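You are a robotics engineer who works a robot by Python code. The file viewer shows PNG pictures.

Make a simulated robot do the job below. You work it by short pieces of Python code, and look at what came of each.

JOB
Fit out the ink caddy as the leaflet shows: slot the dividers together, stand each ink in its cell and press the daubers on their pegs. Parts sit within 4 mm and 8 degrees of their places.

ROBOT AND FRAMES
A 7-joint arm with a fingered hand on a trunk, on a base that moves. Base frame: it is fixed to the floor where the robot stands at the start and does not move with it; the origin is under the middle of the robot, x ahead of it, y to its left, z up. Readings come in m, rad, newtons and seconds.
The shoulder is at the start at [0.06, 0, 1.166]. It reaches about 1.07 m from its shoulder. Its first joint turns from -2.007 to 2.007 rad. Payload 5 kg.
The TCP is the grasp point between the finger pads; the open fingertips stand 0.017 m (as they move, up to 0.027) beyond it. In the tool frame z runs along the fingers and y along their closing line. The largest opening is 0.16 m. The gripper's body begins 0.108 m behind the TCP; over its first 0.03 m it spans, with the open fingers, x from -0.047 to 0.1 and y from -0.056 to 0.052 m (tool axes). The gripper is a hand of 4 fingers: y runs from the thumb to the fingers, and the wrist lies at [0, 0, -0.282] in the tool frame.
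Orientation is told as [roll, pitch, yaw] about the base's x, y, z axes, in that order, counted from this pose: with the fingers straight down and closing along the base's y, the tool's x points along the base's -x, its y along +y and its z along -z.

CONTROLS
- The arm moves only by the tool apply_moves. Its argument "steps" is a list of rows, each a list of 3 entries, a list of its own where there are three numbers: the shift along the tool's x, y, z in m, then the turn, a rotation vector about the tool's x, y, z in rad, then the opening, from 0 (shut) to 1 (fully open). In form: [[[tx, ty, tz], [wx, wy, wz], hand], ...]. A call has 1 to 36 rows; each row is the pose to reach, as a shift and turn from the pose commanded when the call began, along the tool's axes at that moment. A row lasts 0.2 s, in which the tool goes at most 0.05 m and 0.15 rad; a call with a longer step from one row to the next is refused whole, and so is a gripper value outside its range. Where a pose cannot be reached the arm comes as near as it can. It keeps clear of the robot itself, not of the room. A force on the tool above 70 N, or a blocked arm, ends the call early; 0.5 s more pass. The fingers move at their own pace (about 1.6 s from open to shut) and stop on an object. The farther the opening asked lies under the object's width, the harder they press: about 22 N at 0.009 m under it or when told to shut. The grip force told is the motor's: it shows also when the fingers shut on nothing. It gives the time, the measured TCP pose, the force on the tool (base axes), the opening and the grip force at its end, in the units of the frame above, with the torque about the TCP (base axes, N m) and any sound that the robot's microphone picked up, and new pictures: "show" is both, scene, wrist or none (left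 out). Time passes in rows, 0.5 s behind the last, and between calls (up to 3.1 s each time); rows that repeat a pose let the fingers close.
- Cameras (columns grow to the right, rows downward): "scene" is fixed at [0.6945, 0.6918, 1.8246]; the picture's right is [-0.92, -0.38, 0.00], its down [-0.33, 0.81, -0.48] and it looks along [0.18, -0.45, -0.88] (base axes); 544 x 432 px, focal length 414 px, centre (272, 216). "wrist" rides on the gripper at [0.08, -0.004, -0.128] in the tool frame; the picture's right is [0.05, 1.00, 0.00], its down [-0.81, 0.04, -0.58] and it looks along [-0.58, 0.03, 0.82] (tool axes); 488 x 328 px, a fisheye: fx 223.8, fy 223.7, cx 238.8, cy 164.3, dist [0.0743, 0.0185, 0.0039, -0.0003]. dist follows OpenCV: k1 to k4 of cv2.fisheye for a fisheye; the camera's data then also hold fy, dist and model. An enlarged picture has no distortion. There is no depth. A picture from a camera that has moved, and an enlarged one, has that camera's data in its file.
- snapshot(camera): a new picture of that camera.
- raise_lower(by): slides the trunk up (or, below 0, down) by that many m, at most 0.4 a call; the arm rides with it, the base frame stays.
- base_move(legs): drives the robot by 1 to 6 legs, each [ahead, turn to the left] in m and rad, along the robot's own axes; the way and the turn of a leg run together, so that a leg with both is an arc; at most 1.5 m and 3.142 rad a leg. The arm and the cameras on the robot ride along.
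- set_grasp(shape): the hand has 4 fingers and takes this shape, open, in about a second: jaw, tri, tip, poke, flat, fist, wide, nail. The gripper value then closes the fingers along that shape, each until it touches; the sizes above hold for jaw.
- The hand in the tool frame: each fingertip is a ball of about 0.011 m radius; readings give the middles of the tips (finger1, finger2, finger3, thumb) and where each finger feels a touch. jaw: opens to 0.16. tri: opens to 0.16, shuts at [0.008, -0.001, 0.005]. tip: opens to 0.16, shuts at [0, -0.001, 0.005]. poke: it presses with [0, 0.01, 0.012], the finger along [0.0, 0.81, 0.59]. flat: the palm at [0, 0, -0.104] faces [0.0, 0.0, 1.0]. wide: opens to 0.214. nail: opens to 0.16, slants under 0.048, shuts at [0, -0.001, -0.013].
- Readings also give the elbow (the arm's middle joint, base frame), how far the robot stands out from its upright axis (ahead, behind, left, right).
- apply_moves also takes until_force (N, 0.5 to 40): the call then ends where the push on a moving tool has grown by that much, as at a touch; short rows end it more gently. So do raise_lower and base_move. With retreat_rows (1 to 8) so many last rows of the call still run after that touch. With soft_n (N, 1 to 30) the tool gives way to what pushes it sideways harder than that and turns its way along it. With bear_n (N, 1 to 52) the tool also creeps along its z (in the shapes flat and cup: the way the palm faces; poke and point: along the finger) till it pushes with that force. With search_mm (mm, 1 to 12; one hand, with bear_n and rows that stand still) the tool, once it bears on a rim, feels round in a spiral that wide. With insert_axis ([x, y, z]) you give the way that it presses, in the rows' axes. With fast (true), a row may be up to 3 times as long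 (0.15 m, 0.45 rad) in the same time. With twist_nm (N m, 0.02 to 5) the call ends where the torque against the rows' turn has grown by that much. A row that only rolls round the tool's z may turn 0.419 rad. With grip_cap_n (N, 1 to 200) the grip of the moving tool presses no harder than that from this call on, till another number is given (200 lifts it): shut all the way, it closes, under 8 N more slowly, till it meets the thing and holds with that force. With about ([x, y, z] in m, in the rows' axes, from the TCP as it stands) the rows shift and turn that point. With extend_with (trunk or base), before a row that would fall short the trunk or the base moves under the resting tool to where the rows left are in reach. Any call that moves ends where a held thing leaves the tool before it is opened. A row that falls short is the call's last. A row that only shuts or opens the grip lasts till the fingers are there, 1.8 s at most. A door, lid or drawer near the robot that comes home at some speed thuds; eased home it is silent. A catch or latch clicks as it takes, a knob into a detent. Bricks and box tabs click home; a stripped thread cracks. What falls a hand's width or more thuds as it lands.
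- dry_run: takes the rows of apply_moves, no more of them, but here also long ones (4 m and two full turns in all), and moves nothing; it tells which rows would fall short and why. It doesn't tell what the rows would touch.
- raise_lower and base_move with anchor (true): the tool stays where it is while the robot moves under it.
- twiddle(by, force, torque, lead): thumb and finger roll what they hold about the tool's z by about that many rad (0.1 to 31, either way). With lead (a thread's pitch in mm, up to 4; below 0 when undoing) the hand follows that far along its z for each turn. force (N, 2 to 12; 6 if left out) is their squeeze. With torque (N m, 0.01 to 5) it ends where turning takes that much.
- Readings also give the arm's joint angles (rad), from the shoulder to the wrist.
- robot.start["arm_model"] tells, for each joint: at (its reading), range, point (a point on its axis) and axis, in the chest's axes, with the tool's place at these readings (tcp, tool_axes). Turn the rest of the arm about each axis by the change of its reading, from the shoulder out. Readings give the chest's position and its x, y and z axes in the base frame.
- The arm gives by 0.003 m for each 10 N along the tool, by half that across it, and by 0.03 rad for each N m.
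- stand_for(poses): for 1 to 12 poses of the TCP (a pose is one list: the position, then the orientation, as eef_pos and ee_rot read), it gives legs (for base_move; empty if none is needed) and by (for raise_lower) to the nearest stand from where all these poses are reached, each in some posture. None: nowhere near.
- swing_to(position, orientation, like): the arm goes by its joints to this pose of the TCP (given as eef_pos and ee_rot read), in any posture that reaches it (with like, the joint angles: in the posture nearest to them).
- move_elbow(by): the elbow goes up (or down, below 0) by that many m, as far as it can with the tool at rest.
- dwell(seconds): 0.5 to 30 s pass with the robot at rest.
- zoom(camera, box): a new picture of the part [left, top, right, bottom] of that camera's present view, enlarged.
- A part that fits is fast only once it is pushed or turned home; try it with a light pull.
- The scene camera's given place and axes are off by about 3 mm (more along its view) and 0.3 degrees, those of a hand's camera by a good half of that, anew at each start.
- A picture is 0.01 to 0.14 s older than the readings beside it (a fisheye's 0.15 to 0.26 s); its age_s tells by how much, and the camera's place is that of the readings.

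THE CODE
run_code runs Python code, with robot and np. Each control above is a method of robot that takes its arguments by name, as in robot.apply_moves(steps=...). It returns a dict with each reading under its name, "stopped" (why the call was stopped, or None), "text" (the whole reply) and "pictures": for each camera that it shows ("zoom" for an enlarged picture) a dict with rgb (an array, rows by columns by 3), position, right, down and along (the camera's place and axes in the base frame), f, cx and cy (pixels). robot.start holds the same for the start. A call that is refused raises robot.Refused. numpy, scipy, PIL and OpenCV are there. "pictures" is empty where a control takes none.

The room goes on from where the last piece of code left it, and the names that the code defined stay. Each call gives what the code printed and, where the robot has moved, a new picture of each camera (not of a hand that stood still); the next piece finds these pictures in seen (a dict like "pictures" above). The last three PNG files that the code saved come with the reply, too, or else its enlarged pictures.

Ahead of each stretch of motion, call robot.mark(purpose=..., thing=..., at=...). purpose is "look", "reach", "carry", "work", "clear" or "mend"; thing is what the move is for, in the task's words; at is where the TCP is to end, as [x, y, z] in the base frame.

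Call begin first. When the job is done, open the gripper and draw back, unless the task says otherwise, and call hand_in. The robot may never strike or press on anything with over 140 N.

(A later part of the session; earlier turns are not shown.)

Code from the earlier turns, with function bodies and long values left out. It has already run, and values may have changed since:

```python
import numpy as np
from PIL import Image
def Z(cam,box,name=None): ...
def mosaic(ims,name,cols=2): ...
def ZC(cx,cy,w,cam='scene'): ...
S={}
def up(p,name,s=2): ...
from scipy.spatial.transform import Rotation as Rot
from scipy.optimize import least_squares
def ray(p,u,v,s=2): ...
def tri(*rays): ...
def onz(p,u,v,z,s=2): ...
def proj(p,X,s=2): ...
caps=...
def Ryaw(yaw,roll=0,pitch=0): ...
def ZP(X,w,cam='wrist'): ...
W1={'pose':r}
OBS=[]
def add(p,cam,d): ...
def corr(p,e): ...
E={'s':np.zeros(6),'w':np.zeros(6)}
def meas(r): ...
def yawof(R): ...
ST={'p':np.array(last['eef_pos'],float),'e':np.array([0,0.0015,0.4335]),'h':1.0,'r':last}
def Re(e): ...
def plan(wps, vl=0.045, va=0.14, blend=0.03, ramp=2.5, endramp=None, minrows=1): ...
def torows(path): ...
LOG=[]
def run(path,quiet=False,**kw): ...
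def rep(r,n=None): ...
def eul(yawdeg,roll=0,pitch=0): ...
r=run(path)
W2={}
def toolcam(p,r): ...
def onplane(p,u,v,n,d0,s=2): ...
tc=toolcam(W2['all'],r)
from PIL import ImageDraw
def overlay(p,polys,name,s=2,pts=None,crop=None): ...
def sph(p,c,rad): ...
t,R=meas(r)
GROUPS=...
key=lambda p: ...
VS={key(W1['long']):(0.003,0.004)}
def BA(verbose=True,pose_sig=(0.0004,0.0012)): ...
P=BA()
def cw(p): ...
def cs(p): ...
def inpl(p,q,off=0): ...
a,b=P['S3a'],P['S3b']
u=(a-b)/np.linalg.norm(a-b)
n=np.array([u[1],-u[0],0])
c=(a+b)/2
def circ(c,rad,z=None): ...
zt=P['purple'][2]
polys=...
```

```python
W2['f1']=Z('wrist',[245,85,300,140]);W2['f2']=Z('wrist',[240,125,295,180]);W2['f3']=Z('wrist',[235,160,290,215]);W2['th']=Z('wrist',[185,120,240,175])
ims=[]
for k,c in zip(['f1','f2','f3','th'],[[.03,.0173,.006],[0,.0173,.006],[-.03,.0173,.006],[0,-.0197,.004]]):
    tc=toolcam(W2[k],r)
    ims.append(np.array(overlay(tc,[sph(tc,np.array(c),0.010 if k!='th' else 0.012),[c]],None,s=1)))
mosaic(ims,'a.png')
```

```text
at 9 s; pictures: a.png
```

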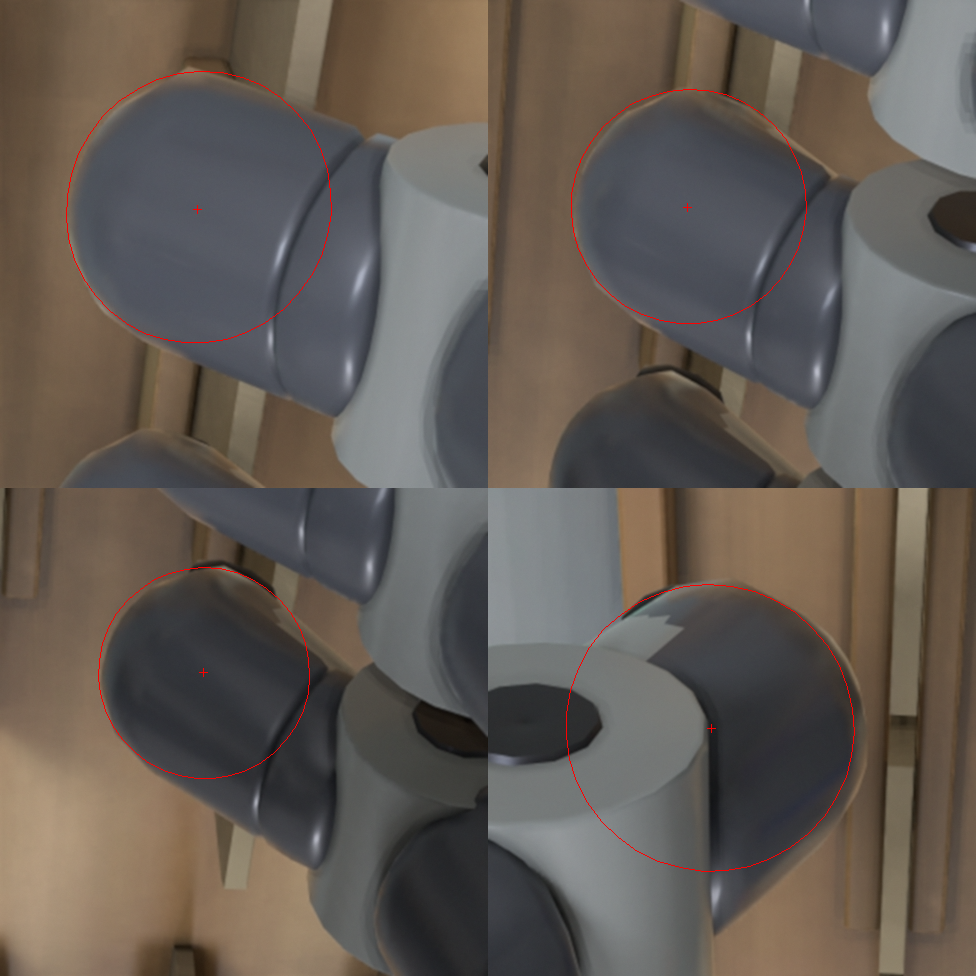

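```python
TIPOBS=[(toolcam(W2[k],r),np.array(c),np.array(uv)*2.) for k,c,uv in zip(['f1','f2','f3','th'],[[.03,.0173,.006],[0,.0173,.006],[-.03,.0173,.006],[0,-.0197,.004]],[(202,209),(204,209),(206,186),(231,238)])]
import inspect
def BA(verbose=True,pose_sig=(0.0004,0.0012)):
    names=sorted({o[0] for o in OBS if sum(1 for x in OBS if x[0]==o[0])>=2})
    obs=[o for o in OBS if o[0] in names]
    views=[]
    for o in obs:
        if o[4]=='w' and key(o[1]) not in views: views.append(key(o[1]))
    X0=np.array([tri(*[ray(o[1],o[2],o[3]) for o in obs if o[0]==n])[0] for n in names])
    nv=len(views)
    sg=np.array([[VS.get(v,pose_sig)[0]]*3+[VS.get(v,pose_sig)[1]]*3 for v in views])
    pics={}
    for o in obs: pics.setdefault(id(o[1]),[]).append(o)
    obs=[o for l in pics.values() for o in l]
    pl=[(l[0][1],l[0][4],views.index(key(l[0][1])) if l[0][4]=='w' else -1,[names.index(o[0]) for o in l],np.array([[o[2],o[3]] for o in l])) for l in pics.values()]
    gi=[[names.index(n) for n in g if n in names] for g in GROUPS]
    def res(x):
        es,ew=x[:6],x[6:12];ev=x[12:12+6*nv].reshape(-1,6);X=x[12+6*nv:].reshape(-1,3)
        out=[((proj(corr(p,es if c=='s' else ew+ev[vi]),X[idx])-uv)/1.5).ravel() for p,c,vi,idx,uv in pl]
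        out+=[es/[.003,.003,.005,.005,.005,.005],ew/[.0017,.0017,.0025,.003,.003,.003],(ev/sg).ravel()]
        out+=[(X[g,2]-X[g,2].mean())/0.0002 for g in gi if len(g)>1]
        out+=[(proj(corr(tc,ew),c)[0]-uv)/10 for tc,c,uv in TIPOBS]
        return np.concatenate(out)
    s=least_squares(res,np.r_[np.zeros(12+6*nv),X0.ravel()],x_scale=1e-3,loss='soft_l1',f_scale=2.0)
    E['s'],E['w']=s.x[:6],s.x[6:12]
    E['v']=dict(zip(views,s.x[12:12+6*nv].reshape(-1,6)))
    P=dict(zip(names,s.x[12+6*nv:].reshape(-1,3)))
    C=np.linalg.inv(s.jac.T@s.jac);sd=np.sqrt(np.diag(C))
    E['sd']=dict(zip(names,sd[12+6*nv:].reshape(-1,3)))
    if verbose:
        print('Es',E['s'],'\nEw',E['w'],'sd',sd[6:12]);print('views',s.x[12:12+6*nv].reshape(-1,6))
        rr=s.fun[:2*len(obs)].reshape(-1,2)*1.5
        print('rms px',np.sqrt((rr**2).mean()),[(o[0],o[4],np.round(q,1).tolist()) for o,q in zip(obs,rr) if np.abs(q).max()>3.5])
    return P
P=BA()
for k in ['L1a','L1b','L2a','L2b','S3a','c_fl','c_nr','black']: print(k,P[k],E['sd'][k])
# caddy detail
S['cad1']=ZC(250,290,70); up(S['cad1'],'a.png')
S['cad2']=ZC(222,335,70); up(S['cad2'],'b.png')
```

```text
Es [-0.0001  0.0027  0.0023  0.0019  0.0012 -0.0018] 
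Ew [-0.0001 -0.0004 -0.0007 -0.0032 -0.0009 -0.0021] sd [0.0003 0.0003 0.0011 0.0014 0.0015 0.0017]
views [[ 0.      0.0001 -0.0001  0.0001  0.001  -0.    ]
 [ 0.0019 -0.0052 -0.0046  0.0014 -0.0021 -0.0025]
 [ 0.0001 -0.      0.0001 -0.0007 -0.0006 -0.    ]]
rms px 0.8609230555269735 []
L1a [0.8873 0.1168 0.8421] [0.0005 0.0006 0.001 ]
L1b [ 0.8117 -0.0099  0.8419] [0.0005 0.0006 0.0009]
L2a [0.8573 0.1346 0.8421] [0.0005 0.0006 0.001 ]
L2b [0.7817 0.008  0.8419] [0.0005 0.0006 0.0009]
S3a [ 0.7566 -0.0341  0.8426] [0.0005 0.0006 0.001 ]
c_fl [0.9512 0.5509 0.836 ] [0.0012 0.0013 0.0017]
c_nr [0.8026 0.4151 0.8359] [0.0009 0.0011 0.0017]
black [ 1.0685 -0.0144  0.8758] [0.0009 0.0008 0.001 ]
at 9 s; pictures: a.png, b.png
```

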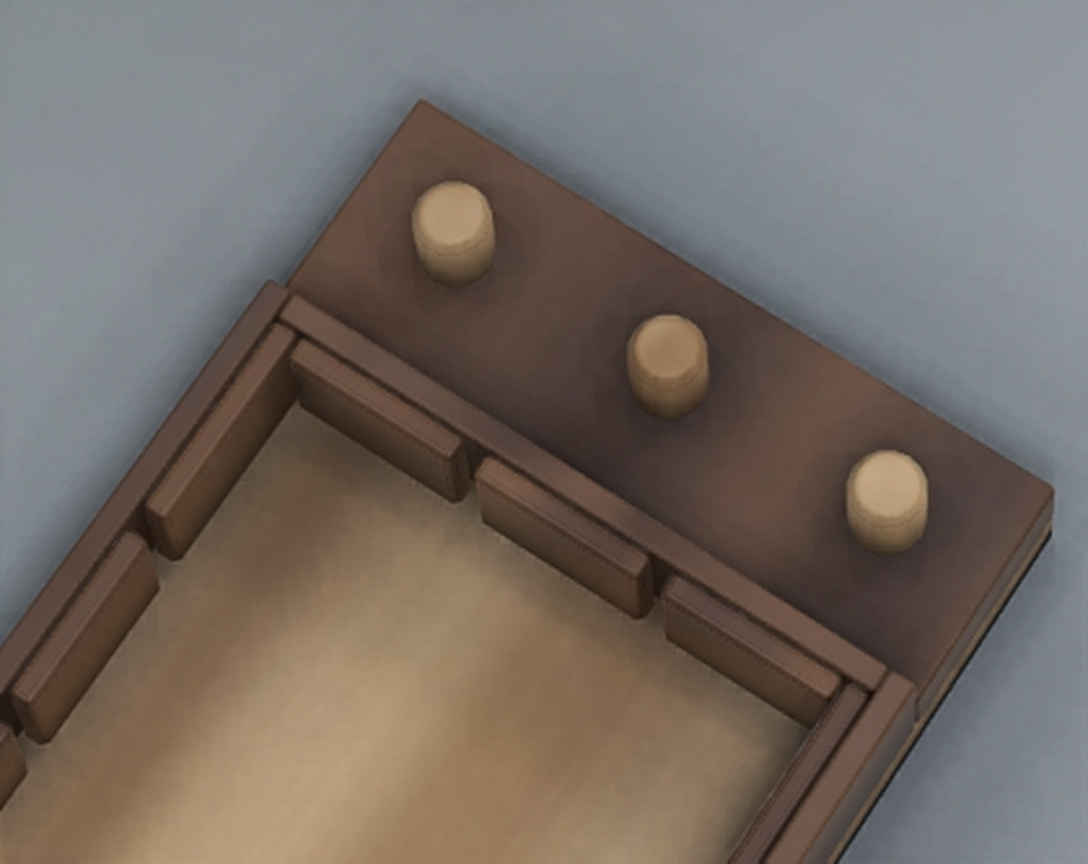

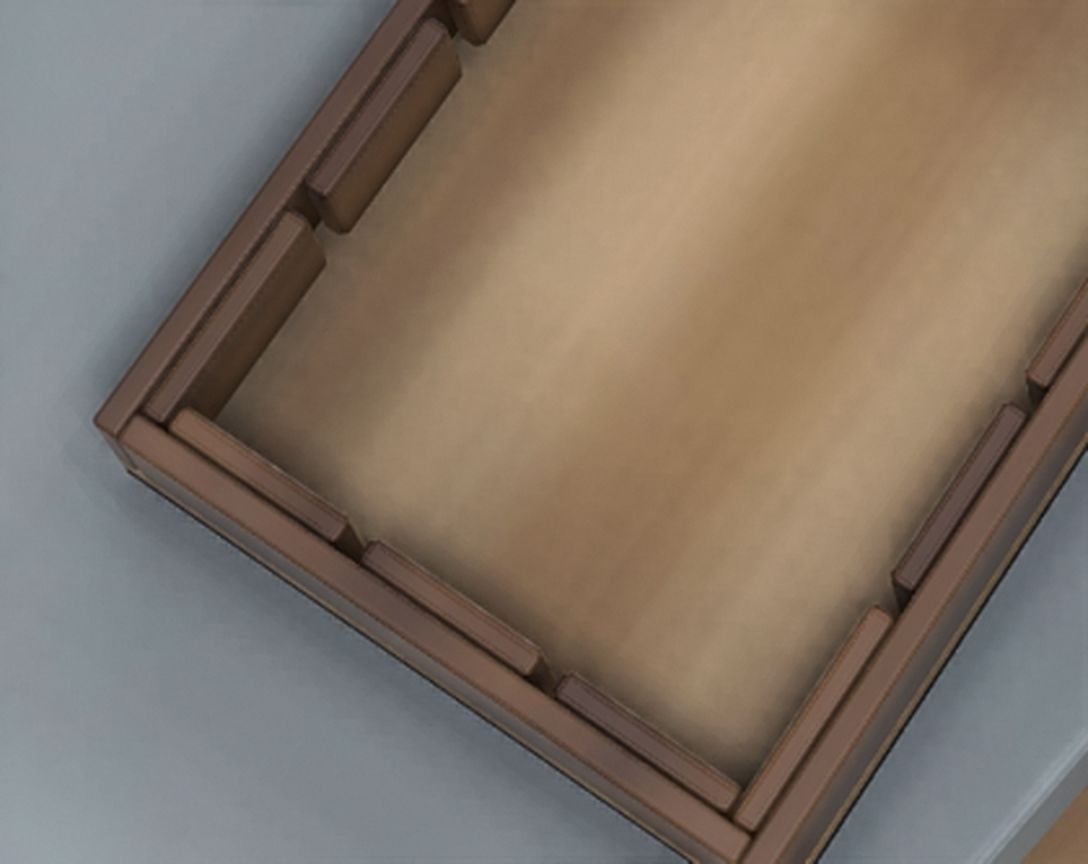

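```python
def sync():
    r=ST['r'];e=np.array(r['ee_rot'],float)
    e[2]+=2*np.pi*np.round((ST['e'][2]-e[2])/(2*np.pi))
    ST['p']=np.array(r['eef_pos'],float);ST['e']=e
def hold(n,h): return [np.r_[ST['p'],ST['e'],h] for _ in range(n)]
def seth(path,h):
    for q in path: q[6]=h
    return path
def withh(q,h):
    q=q.copy();q[6]=h;return q
ROLL=0.075
G=np.array([0,0,0.005])
sync()
a,b=P['L2a'],P['L2b'];c=(a+b)/2;u=(a-b)/np.linalg.norm(a-b)
yawL=np.degrees(np.arctan2(u[1],u[0]))-180
e=eul(yawL,ROLL);g=c+0.0177*u-[0,0,0.005]
tgt=g-Re(e)@G
print(tgt,yawL)
path=seth(plan([(tgt+[0,0,0.02],e,0.06),(tgt,e,0.06)],vl=0.012,va=0.05,blend=0.008),0.06)
robot.mark(purpose='reach',thing='long divider',at=tgt.tolist())
r=run(path,until_force=6); print(r['fingertips'])
W3={'all':Z('wrist',[150,10,330,190])}; up(W3['all'],'a.png')
```

```text
[0.8282 0.0867 0.842 ] -120.83515821415145
t=10.8 rows=6 pos=[0.8267, 0.0876, 0.8425] rot=[0.077, 0.002, -2.108] err_mm=[-1.5  0.9  0.5] derot=[0.002 0.002 0.001] F=[-0.4, 0.4, 0.0] T=[0.0, 0.0, 0.0] w=0.0102 ff=0.0 stop=None
   | joints allow a turn about the tool's z of: [4.014, -4.014]
[[0.0293, 0.0153, 0.0056], [-0.0004, 0.0149, 0.0061], [-0.0299, 0.015, 0.006], [0.0003, -0.018, 0.0036]]
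at 11 s; pictures: scene, wrist, a.png
```

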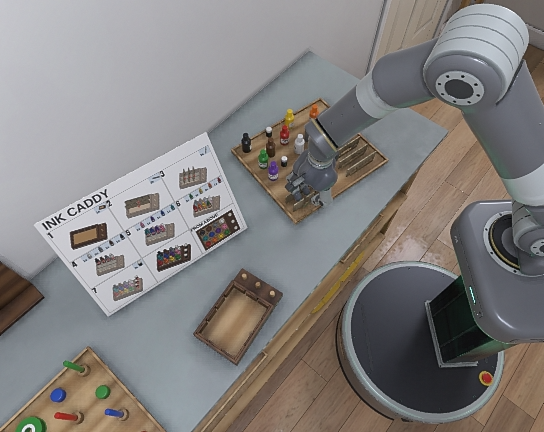

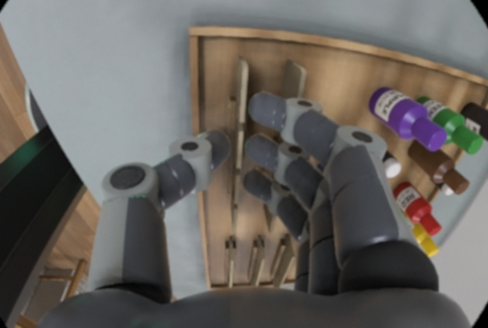

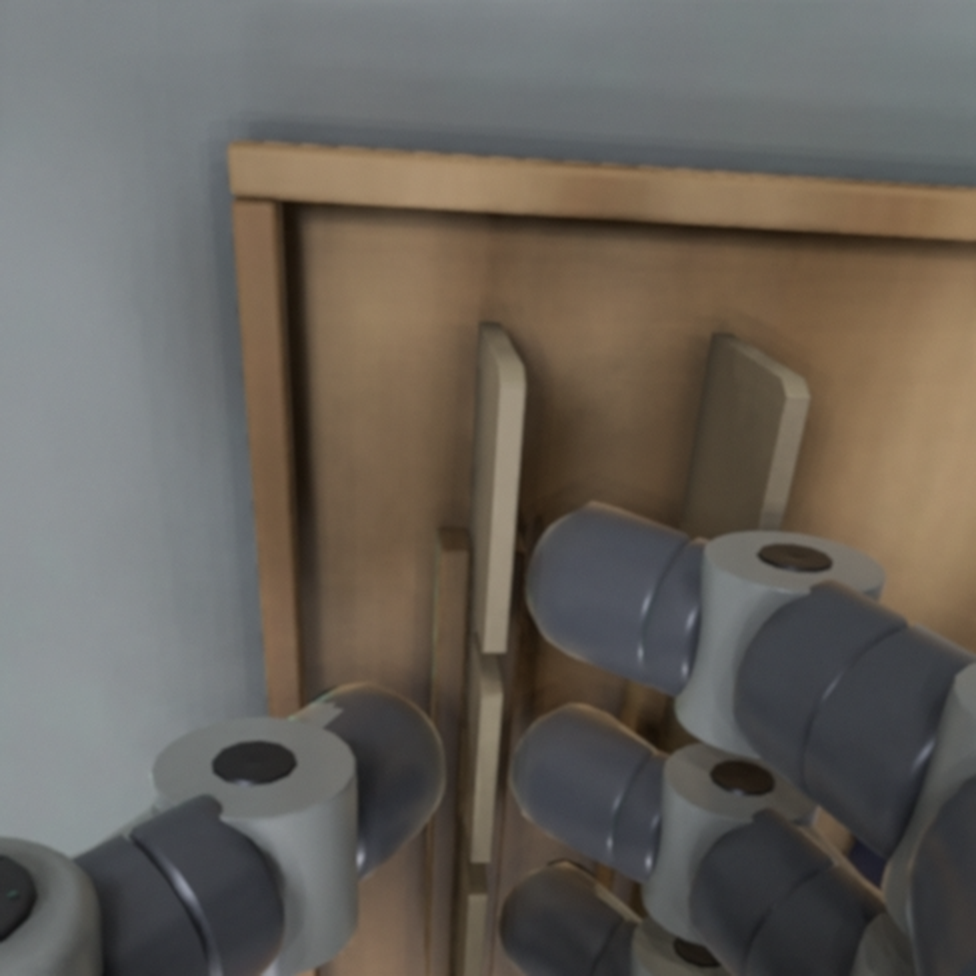

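```python
def caddy_frame():
    c=(P['c_nl']+P['c_fl']+P['c_nr']+P['c_fr'])/4
    U=(P['c_nl']+P['c_fl']-P['c_nr']-P['c_fr'])/2;V=(P['c_fl']+P['c_fr']-P['c_nl']-P['c_nr'])/2
    print('size',np.linalg.norm(U),np.linalg.norm(V))
    ang=(np.arctan2(U[1],U[0])*0.6+(np.arctan2(V[1],V[0])+np.pi/2)*0.4)
    return c,ang
CC,CA=caddy_frame();print(CC,np.degrees(CA))
def cad(u,v,z): return np.array([CC[0]+u*np.cos(CA)+v*np.sin(CA),CC[1]+u*np.sin(CA)-v*np.cos(CA),z])
PITCH=0.0355
sync()
R=Re(ST['e'])
q=np.r_[ST['p']+R@[0,0.001,0],ST['e'],0.06]
r=run([q]+[withh(q,0)]*3); print(r['fingertips'])
if 0.0<r['width']<0.005 and r['finger_force']>8:
    sync()
    e=eul(np.degrees(CA)-180,ROLL);g=cad(0.0177,-PITCH/2,0.836+0.013+0.0305);tgt=g-Re(e)@G
    robot.mark(purpose='carry',thing='long divider',at=(tgt-[0,0,0.04]).tolist())
    p0=ST['p'].copy()
    path=plan([(p0+[0,0,0.075],ST['e'],0),(np.r_[tgt[:2],0.915],e,0),(tgt,e,0)],vl=0.04,blend=[0.045,0.03],ramp=4,endramp=4)
    r=run(path); print(r['fingertips'])
    W4={'r':r,'all':Z('wrist',[120,10,360,250])}; up(W4['all'],'a.png')
    S['h4']=ZC(238,316,130); up(S['h4'],'b.png')
```

```text
size 0.16000913898351954 0.12232748607529223
[0.8766 0.4832 0.8359] 79.80307223568414
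t=12.4 rows=4 pos=[0.8272, 0.0863, 0.8434] rot=[0.077, 0.002, -2.108] err_mm=[-0.4 -0.8  0.8] derot=[0. 0. 0.] F=[0.5, 0.0, 0.6] T=[0.01, 0.0, -0.03] w=0.0004 ff=22.0 stop=None
   | mean force: [0.17, 0.24, 0.34]
   | touch: [[0.0297, 0.0025, 0.0051], [-0.0001, 0.0004, 0.0052], [-0.03, 0.0008, 0.0047], [-0.0001, -0.0008, 0.004]]
   | joints allow a turn about the tool's z of: [4.014, -4.014]
[[0.0298, 0.01, 0.0059], [0.0001, 0.0086, 0.0059], [-0.0305, 0.0102, 0.0066], [0.0002, -0.0108, 0.003]]
t=16.1 rows=16 pos=[0.8632, 0.5039, 0.8804] rot=[0.081, 0.004, -1.751] err_mm=[ 1.3  0.  -4.1] derot=[ 0.006  0.004 -0.002] F=[0.1, -0.9, -1.0] T=[0.03, 0.04, 0.0] w=0.0001 ff=21.2 stop=None
   | touch: [[0.0301, 0.0018, 0.0057], [-0.0002, 0.0021, 0.005], [-0.0301, 0.0023, 0.0048], [0.0, -0.0005, 0.0038]]
   | joints allow a turn about the tool's z of: [3.665, -4.014]
[[0.03, 0.0084, 0.0055], [-0.0004, 0.0089, 0.0056], [-0.0296, 0.0091, 0.0059], [0.0, -0.0099, 0.0031]]
at 16 s; pictures: scene, wrist, a.png, b.png
```

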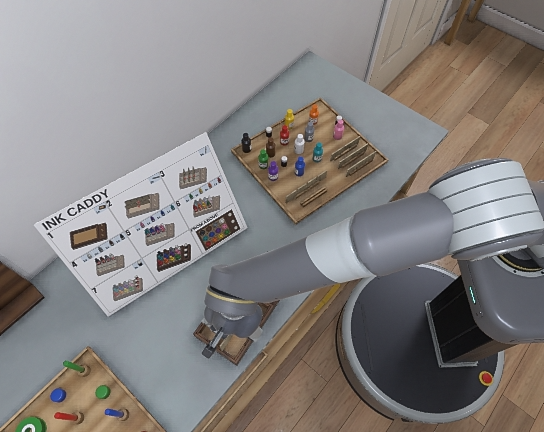

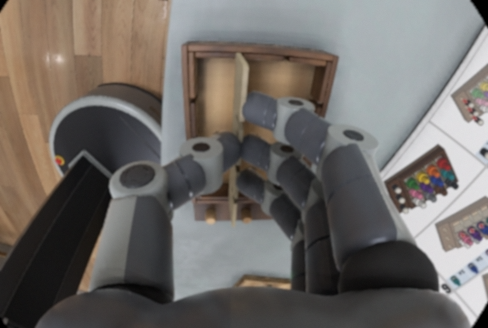

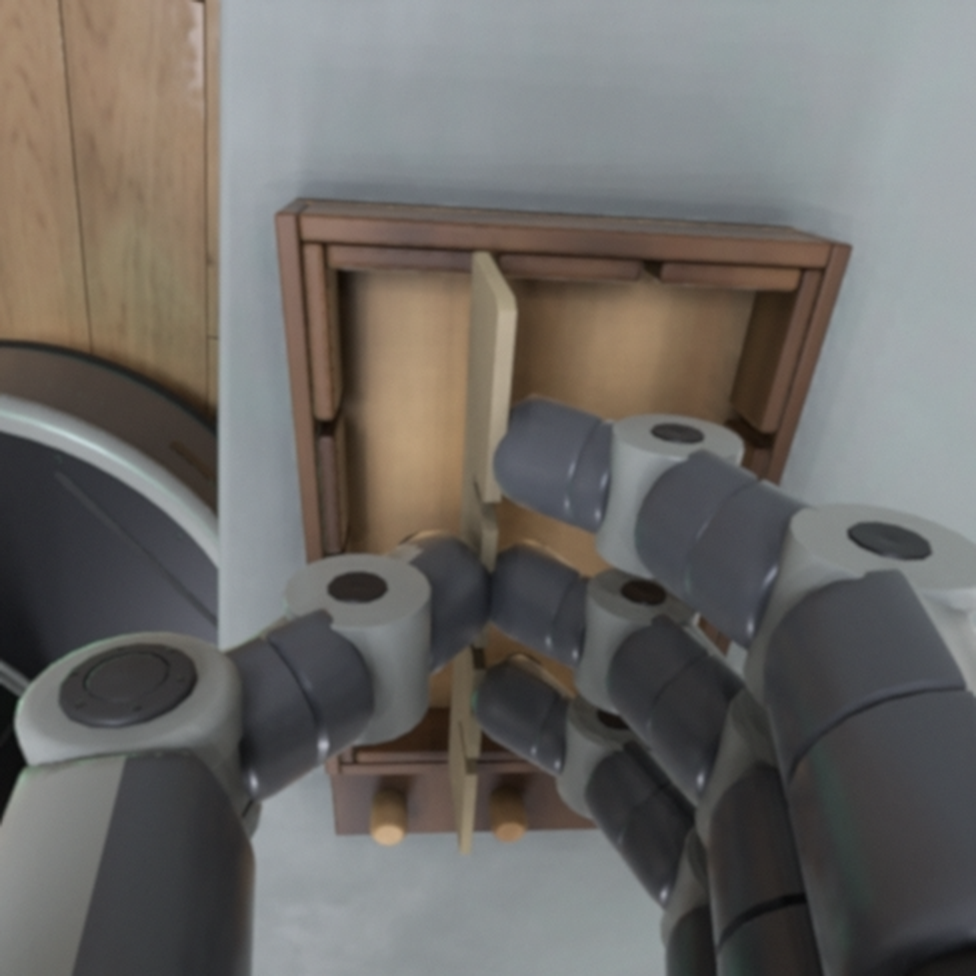

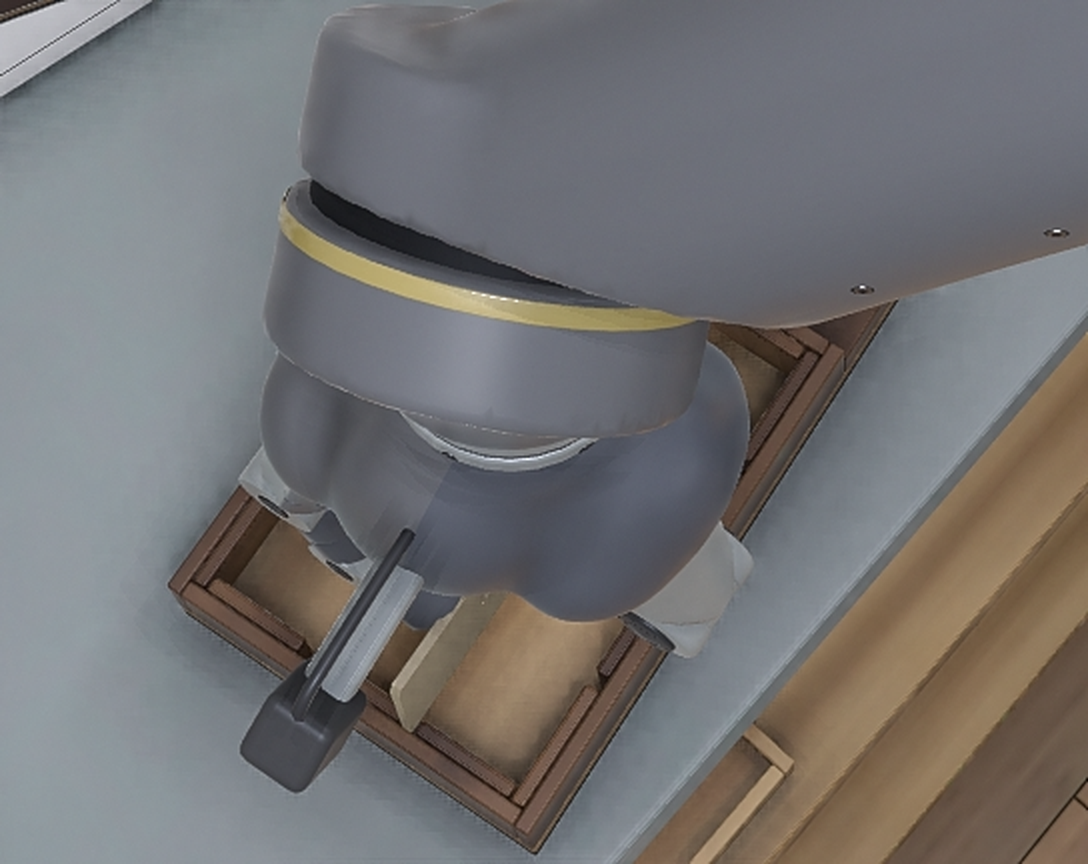

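```python
W4['near']=Z('wrist',[205,35,285,115]); up(W4['near'],'a.png')
W4['far']=Z('wrist',[188,160,268,240]); up(W4['far'],'b.png')
S['h4b']=ZC(221,342,50); up(S['h4b'],'c.png')
W4['top']=Z('wrist',[175,20,345,190])
```

```text
at 16 s; pictures: a.png, b.png, c.png
```

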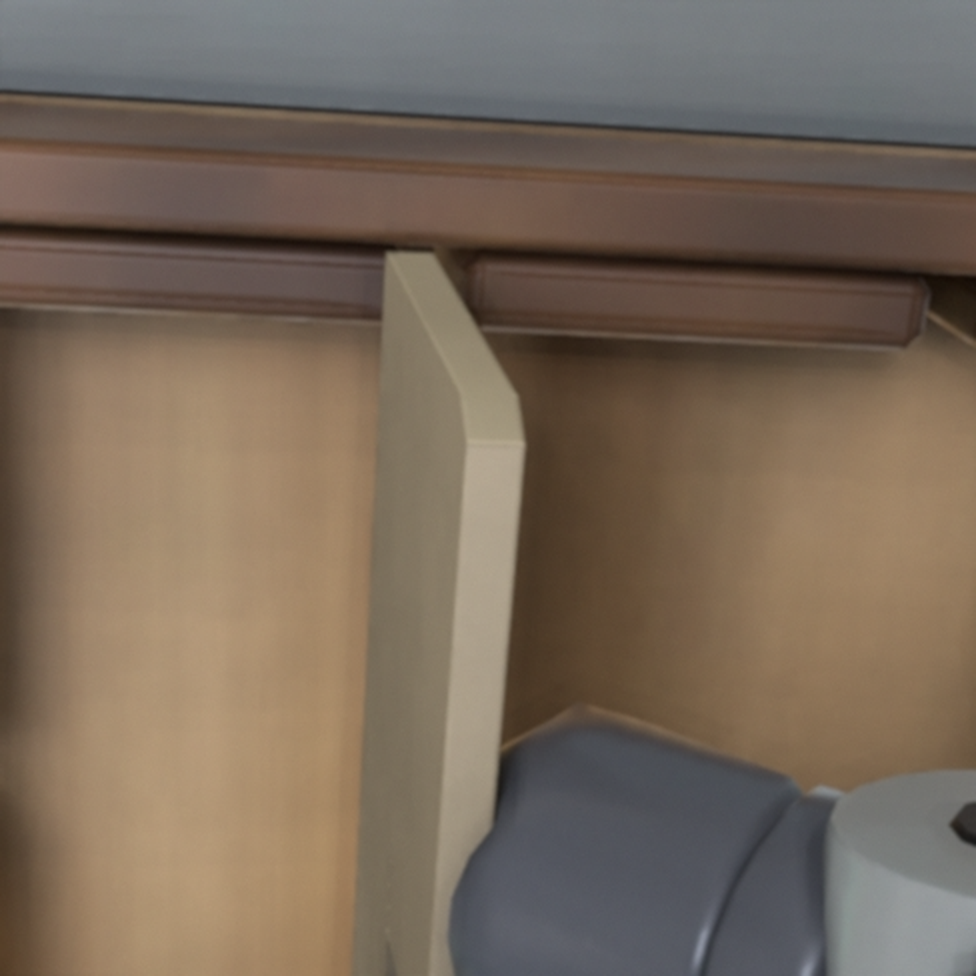

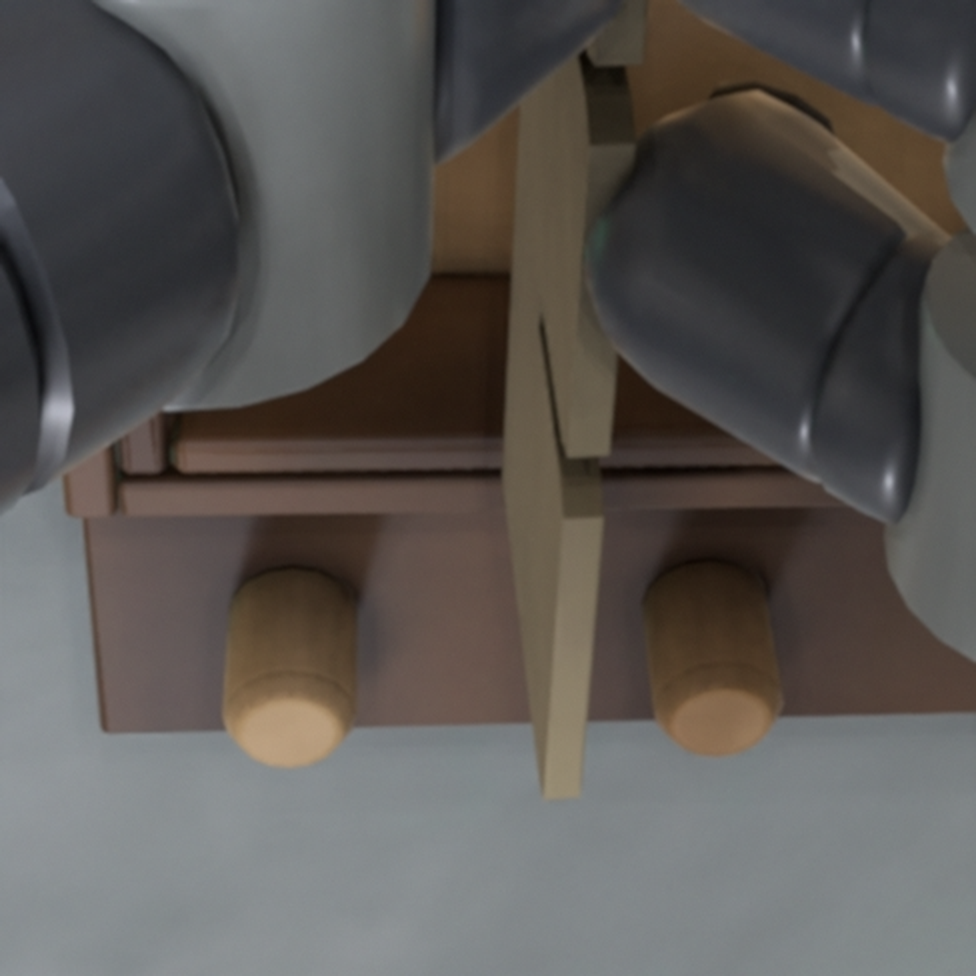

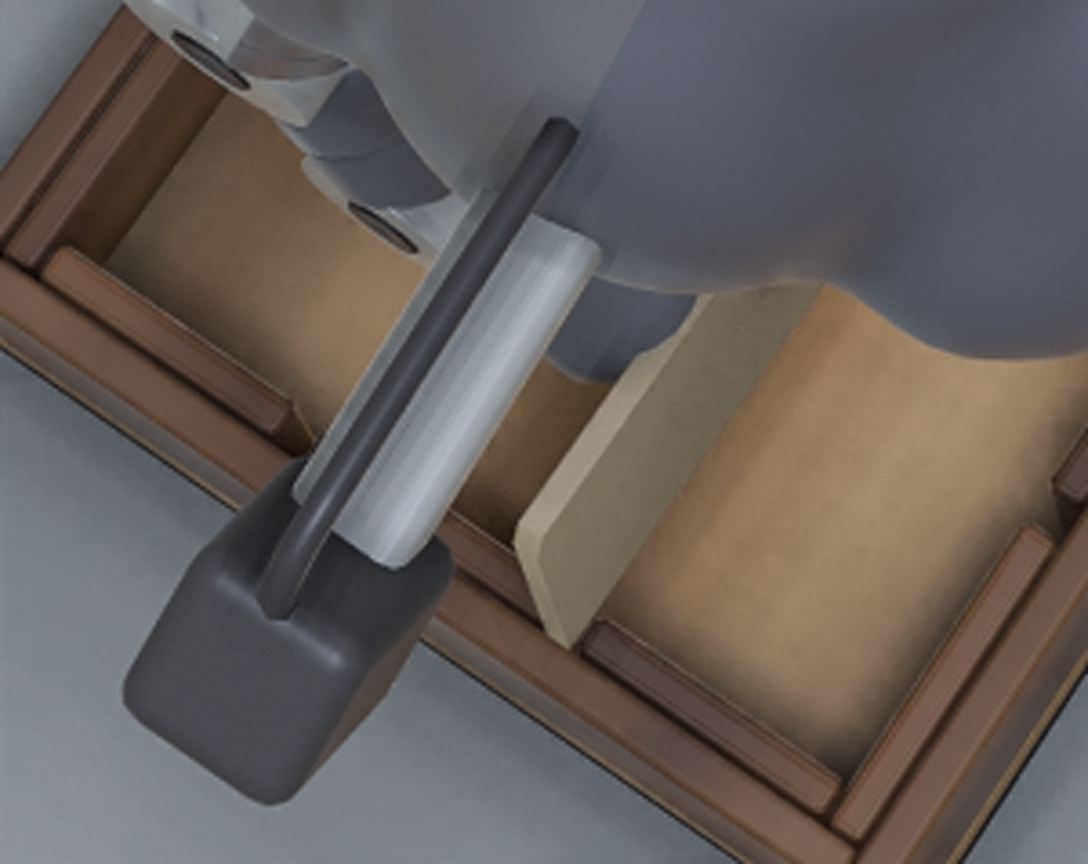

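```python
add(W4['all'],'w',{'c_nl':(277,213),'c_fl':(852,246)})
add(W4['far'],'w',{'c_nr':(67,516),'peg1':(290,731),'peg2':(718,718),'d_nr':(104,732)})
add(S['cad1'],'s',{'peg1':(887,480),'peg2':(667,345),'peg3':(454,211),'c_fr':(272,279),'c_nr':(914,683),'d_nr':(1054,489)})
add(S['cad2'],'s',{'c_fl':(94,422)})
P=BA()
CC,CA=caddy_frame();print(CC,np.degrees(CA))
def tocad(X): 
    d=X-CC;return np.array([d[0]*np.cos(CA)+d[1]*np.sin(CA),d[0]*np.sin(CA)-d[1]*np.cos(CA),X[2]])
for k in ['c_nl','c_fl','c_nr','c_fr','peg1','peg2','peg3','d_nr']: print(k,tocad(P[k]),E['sd'][k])
def divpose(x): # u,v,z of bottom centre in caddy frame, yaw, roll(lean toward +v), pitch
    U=np.array([np.cos(CA),np.sin(CA),0]);V=np.array([np.sin(CA),-np.cos(CA),0]);A=np.stack([U,-V,[0,0,1]],1)
    return cad(*x[:3]),A@Rot.from_euler('zyx',[x[3],x[5],x[4]]).as_matrix()
def fitdiv(obs,x0,prior=None):
    def res(x):
        o,A=divpose(x)
        out=[(proj(p,o+A@np.array([m[0],-m[1],m[2]]))[0]-uv)/sg for p,m,uv,sg in obs]
        if prior: out.append(prior(x))
        return np.concatenate(out)
    s=least_squares(res,x0,x_scale=1e-3);sd=np.sqrt(np.diag(np.linalg.inv(s.jac.T@s.jac)))
    print('fit',s.x,'sd',sd,'\nres',np.round(s.fun,1));return s.x
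wn,wf,sb=cw(W4['near']),cw(W4['far']),cs(S['h4b'])
H=0.035
obs=[(wn,(.0752,0,0),(410,251),2),(wn,(.0752,0,.0312),(490,397),4),(wn,(.0737,0,H),(496,442),2),(wf,(-.0737,0,H),(562,797),2),(wf,(-.0752,-.0015,0),(504,495),6),(wf,(-.0322,0,H),(588,457),3),(wf,(-.0388,0,H),(583,516),3),
(sb,(.0752,0,0),(562,642),8),(sb,(.0737,0,H),(531,530),8)]
xd=fitdiv(obs,[0,-0.0177,0.845,0,0,0])
def caddy_polys(z=None):
    z=CC[2] if z is None else z
    def rect(a,b): return [cad(a,b,z),cad(-a,b,z),cad(-a,-b,z),cad(a,-b,z),cad(a,b,z)]
    pl=[rect(.080,.0612),rect(.0755,.0567)]
    for s in(1,-1):
        for v in(PITCH/2,-PITCH/2):
            for d in(.002,-.002): pl.append(([cad(s*.0755,v+d,z),cad(s*.070,v+d,z)],(0,255,0)))
        for u in(PITCH,0,-PITCH):
            for d in(.002,-.002): pl.append(([cad(u+d,s*.0567,z),cad(u+d,s*.051,z)],(0,255,0)))
    return pl
overlay(cw(W4['top']),caddy_polys(),'a.png');overlay(cs(S['cad2']),caddy_polys(),'b.png');overlay(cs(S['cad1']),caddy_polys(),'c.png')
```

```text
Es [0. 0. 0. 0. 0. 0.] 
Ew [0. 0. 0. 0. 0. 0.] sd [0.0004 0.0004 0.001  0.0019 0.0015 0.0015]
views [[0. 0. 0. 0. 0. 0.]
 [0. 0. 0. 0. 0. 0.]
 [0. 0. 0. 0. 0. 0.]
 [0. 0. 0. 0. 0. 0.]]
rms px 6.764241235589111 [('pink', 's', [-5.4, 3.2]), ('orange', 's', [-5.3, 2.4]), ('grey', 's', [-7.8, 2.1]), ('red', 's', [-4.7, 2.0]), ('blue', 's', [-3.9, -3.4]), ('L1a', 's', [-3.0, -7.3]), ('L1b', 's', [-11.9, -2.2]), ('L2a', 's', [-5.3, -8.7]), ('L2b', 's', [-15.0, -2.9]), ('S1a', 's', [-11.1, 2.0]), ('S3a', 's', [0.2, 3.6]), ('pink', 'w', [0.1, 4.2]), ('orange', 'w', [1.7, 3.7]), ('grey', 'w', [3.7, 5.3]), ('red', 'w', [3.2, 5.4]), ('L1a', 'w', [8.7, -10.3]), ('L1b', 'w', [9.2, -15.5]), ('L2a', 'w', [8.8, -10.4]), ('L2b', 'w', [11.2, -19.1]), ('blue', 'w', [2.6, -5.0]), ('pink', 'w', [-6.9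, -19.9]), ('orange', 'w', [-8.4, -15.6]), ('grey', 'w', [-5.0, -10.1]), ('teal', 'w', [4.2, -6.5]), ('S1a', 'w', [5.3, -13.0]), ('white', 'w', [2.8, -3.7]), ('red', 'w', [-6.2, -15.8]), ('blue', 'w', [4.4, -4.5]), ('brown', 'w', [2.0, -8.1]), ('green', 'w', [2.3, -7.7]), ('purple', 'w', [5.2, -9.5]), ('grey', 'w', [-3.4, -13.9]), ('L2a', 'w', [14.8, -16.9]), ('L1a', 'w', [24.4, -16.7]), ('L2b', 'w', [8.8, 3.5]), ('L1b', 'w', [10.0, 4.8]), ('S3a', 'w', [3.6, 4.5]), ('S2a', 'w', [3.8, 3.5]), ('S1a', 'w', [13.1, 9.0]), ('purple', 'w', [18.0, -1.5]), ('green', 'w', [20.7, 0.2]), ('brown', 'w', [18.7, 2.0]), ('c_nl', 'w', [-4.4, 0.9]), ('c_nr', 'w', [5.5, 17.3]), ('peg1', 'w', [9.4, 3.2]), ('peg2', 'w', [7.9, 1.4]), ('d_nr', 'w', [4.3, 1.8]), ('c_fr', 's', [2.9, 3.9]), ('c_fl', 's', [1.2, 3.7])]
size 0.16061090021067176 0.1226211248360796
[0.8788 0.4836 0.8342] 79.53321419186406
c_nl [ 0.0805 -0.0615  0.8335] [0.0007 0.0007 0.0015]
c_fl [0.0801 0.0614 0.8348] [0.0007 0.0007 0.0015]
c_nr [-0.0804 -0.0611  0.8336] [0.0005 0.0007 0.0014]
c_fr [-0.0802  0.0612  0.8348] [0.0006 0.0007 0.0014]
peg1 [-0.1056 -0.0407  0.8365] [0.0005 0.0007 0.0012]
peg2 [-0.1056  0.0013  0.8361] [0.0005 0.0007 0.0012]
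peg3 [ 0.1713 -0.219   1.8246] [0.     0.0002 0.002 ]
d_nr [-0.1233 -0.0614  0.8207] [0.0005 0.0008 0.0013]
fit [ 0.0022 -0.0202  0.8414  0.0024  0.0528 -0.0746] sd [0.0002 0.0001 0.0003 0.0011 0.0043 0.0029] 
res [-0.1  0.3 -0.7 -1.4  0.1  0.9 -0.2  1.3 -0.3 -1.9  0.2 -1.2  0.3 -0.4 -1.7  0.6 -1.3  0.5]
at 16 s; pictures: a.png, b.png, c.png
```

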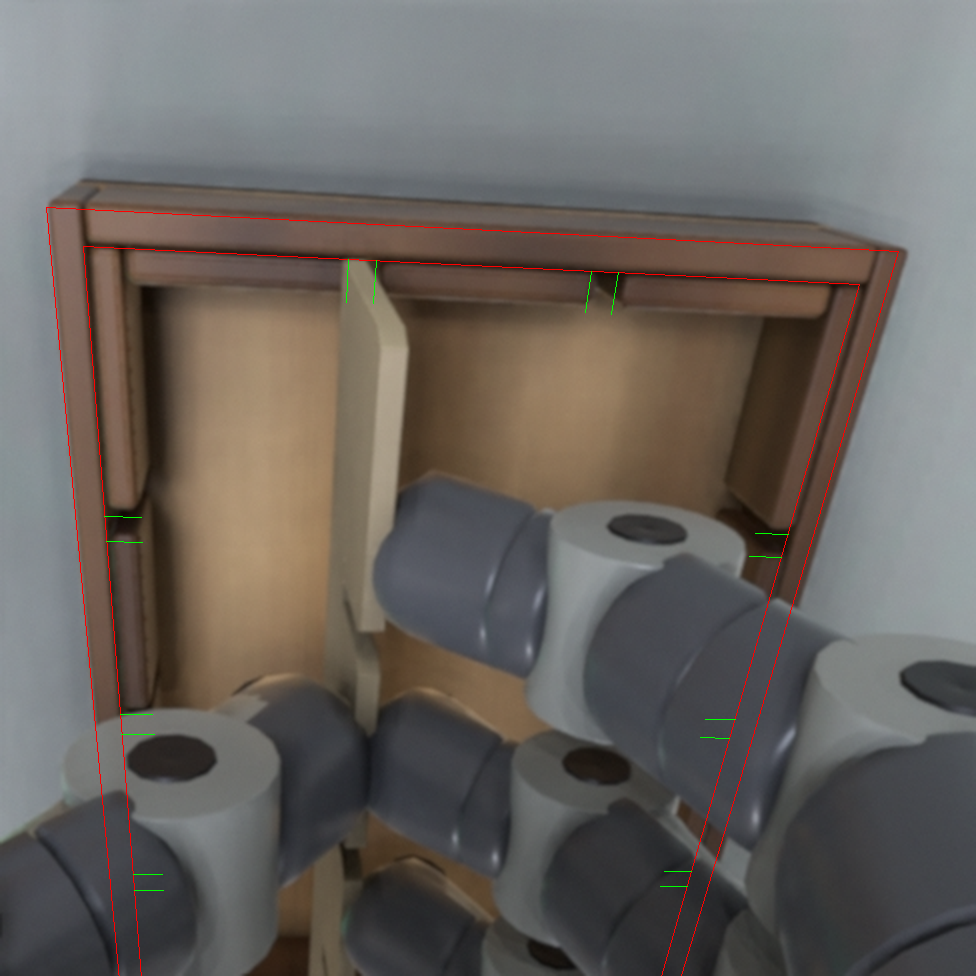

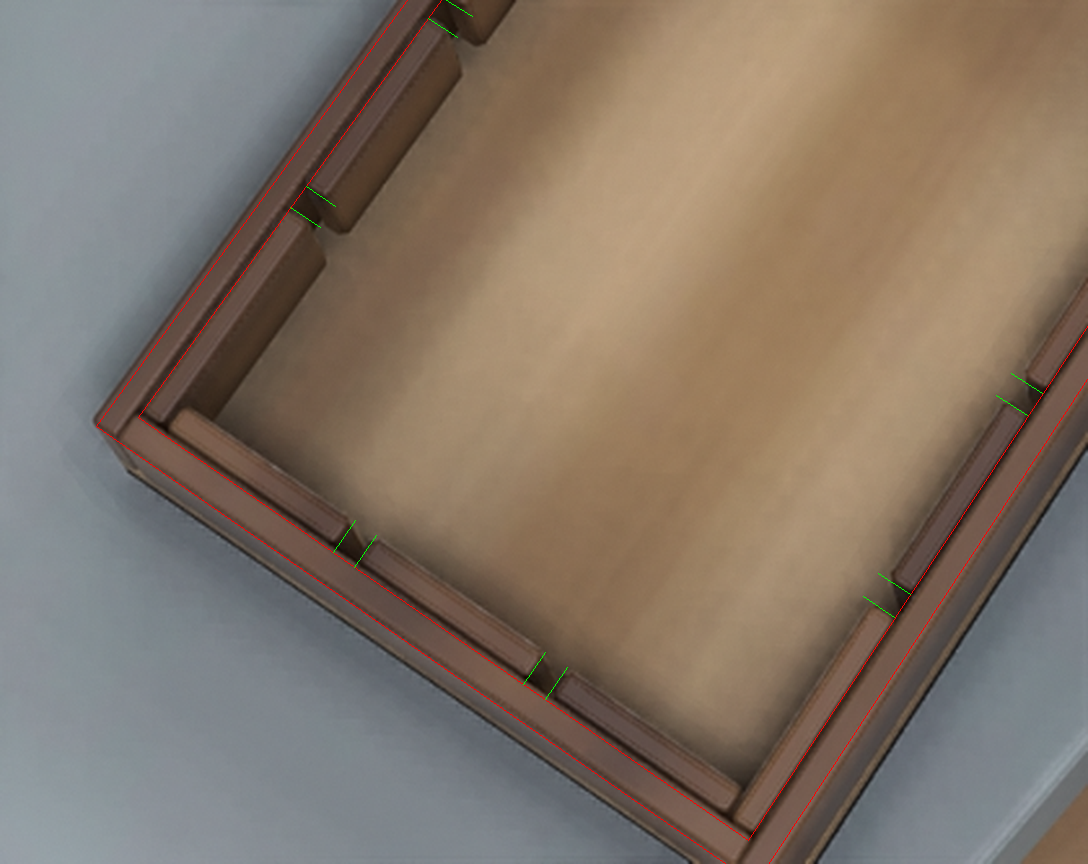

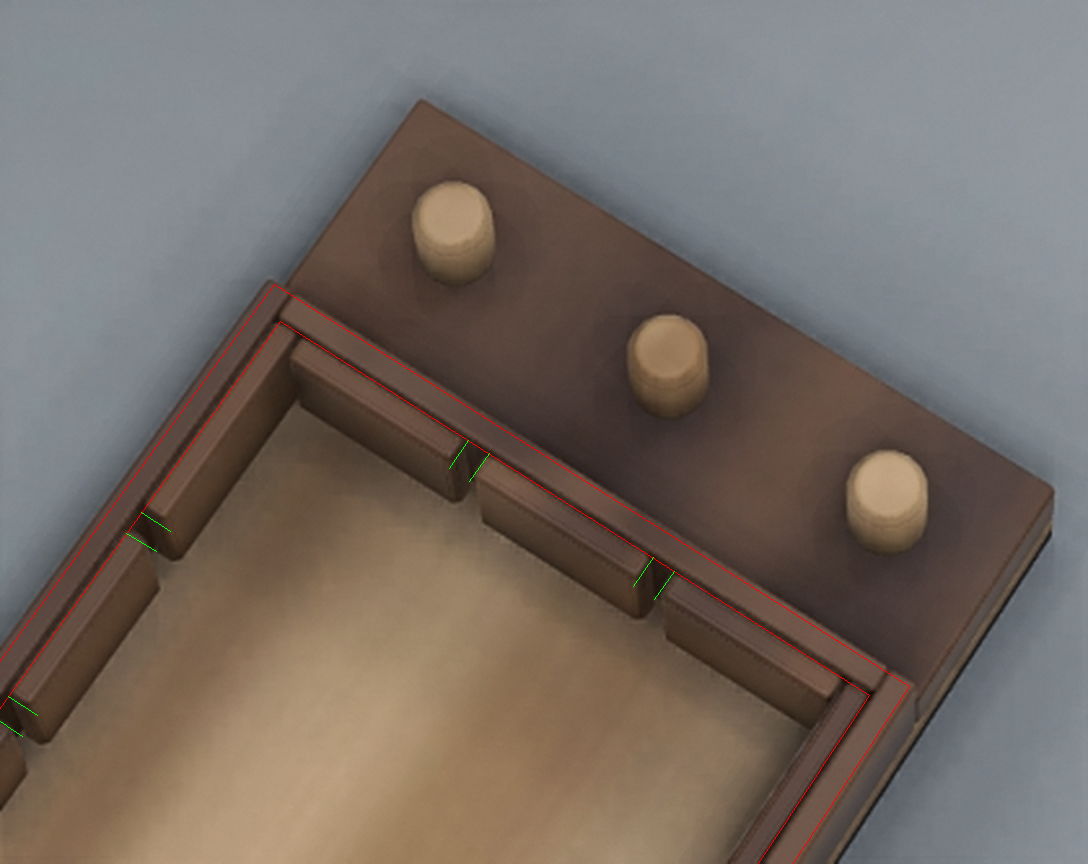

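```python
OBS[:]=[o for o in OBS if o[0]!='peg3']
P=BA()
CC,CA=caddy_frame();print(CC,np.degrees(CA))
for k in ['c_nl','c_fl','c_nr','c_fr','peg1','peg2','d_nr']: print(k,tocad(P[k]),E['sd'][k])
print('peg3',tocad(onz(cs(S['cad1']),454,211,P['peg2'][2])))
wn,wf,sb=cw(W4['near']),cw(W4['far']),cs(S['h4b'])
obs=[(wn,(.0752,0,0),(410,251),2),(wn,(.0752,0,.0312),(490,397),4),(wn,(.0737,0,H),(496,442),2),(wf,(-.0737,0,H),(562,797),2),(wf,(-.0752,-.0015,0),(504,495),6),(wf,(-.0322,0,H),(588,457),3),(wf,(-.0388,0,H),(583,516),3),
(sb,(.0752,0,0),(562,642),8),(sb,(.0737,0,H),(531,530),8)]
xd=fitdiv(obs,[0,-0.0177,0.845,0,0,0])
rg=LOG[-2][2];tg,Rg=meas(rg);t4,R4=meas(W4['r'])
def moved(X): return t4+R4@(Rg.T@(X-tg))
a,b=P['L2a'],P['L2b'];u=(a-b)/np.linalg.norm(a-b)
outl=[a,a+.0015*u-[0,0,.004],a+.0015*u-[0,0,H],b-.0015*u-[0,0,H],b-.0015*u-[0,0,.004],b,a]
print([tocad(moved(x)) for x in outl])
o,A=divpose(xd)
ol=[o+A@np.array(m) for m in [(.0737,0,H),(.0752,0,.031),(.0752,0,0),(-.0752,0,0),(-.0752,0,.031),(-.0737,0,H),(.0737,0,H)]]
print([tocad(x) for x in ol])
pl=[[moved(x) for x in outl],(ol,(0,0,255))]
overlay(cw(W4['all']),pl+caddy_polys(),'a.png');overlay(sb,pl+caddy_polys(),'b.png')
overlay(cw(W3['all']),[outl],'c.png')
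```

```text
Es [-0.0023  0.003  -0.0011  0.0018  0.0024 -0.0009] 
Ew [ 0.0001 -0.0004 -0.0012 -0.0034 -0.0023 -0.0034] sd [0.0003 0.0003 0.001  0.0014 0.0012 0.0013]
views [[ 0.0001 -0.0001 -0.0001  0.0004  0.0002  0.0007]
 [ 0.0016 -0.005  -0.0048  0.0011 -0.0013 -0.0006]
 [ 0.0004 -0.0002  0.     -0.0002 -0.0004  0.0007]
 [-0.0002  0.0002 -0.0001 -0.0006  0.0004 -0.0024]]
rms px 0.9854834940885632 [('c_nl', 's', [-2.0, -4.1])]
size 0.160561789103002 0.1232965954992747
[0.8783 0.484  0.8336] 79.56417696382681
c_nl [ 0.0803 -0.0616  0.8335] [0.0006 0.0008 0.0011]
c_fl [0.0803 0.0617 0.8338] [0.0006 0.0008 0.0011]
c_nr [-0.0804 -0.0617  0.8336] [0.0005 0.0007 0.0011]
c_fr [-0.0801  0.0616  0.8338] [0.0005 0.0007 0.0011]
peg1 [-0.1044 -0.0414  0.8391] [0.0005 0.0007 0.0011]
peg2 [-0.1041  0.0005  0.839 ] [0.0005 0.0007 0.0011]
d_nr [-0.1222 -0.0617  0.8237] [0.0005 0.0008 0.0012]
peg3 [-0.1044  0.0423  0.839 ]
fit [ 0.0021 -0.0204  0.8428  0.0049  0.0575 -0.0701] sd [0.0002 0.0001 0.0003 0.0011 0.0043 0.0029] 
res [-0.1  0.2 -0.7 -1.5  0.1  0.8 -0.2  1.3 -0.3 -1.9  0.2 -1.2  0.3 -0.3 -1.4 -0.5 -1.1 -0.7]
[array([ 0.0741, -0.0172,  0.8789]), array([ 0.0756, -0.0172,  0.8749]), array([ 0.0757, -0.0171,  0.8439]), array([-0.0753, -0.017 ,  0.8435]), array([-0.0753, -0.0171,  0.8745]), array([-0.0739, -0.0172,  0.8785]), array([ 0.0741, -0.0172,  0.8789])]
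[array([ 0.0731, -0.0184,  0.8828]), array([ 0.0749, -0.0187,  0.8789]), array([ 0.0771, -0.0204,  0.8481]), array([-0.0729, -0.0203,  0.8375]), array([-0.0751, -0.0185,  0.8684]), array([-0.0739, -0.0183,  0.8725]), array([ 0.0731, -0.0184,  0.8828])]
at 16 s; pictures: a.png, b.png, c.png
```

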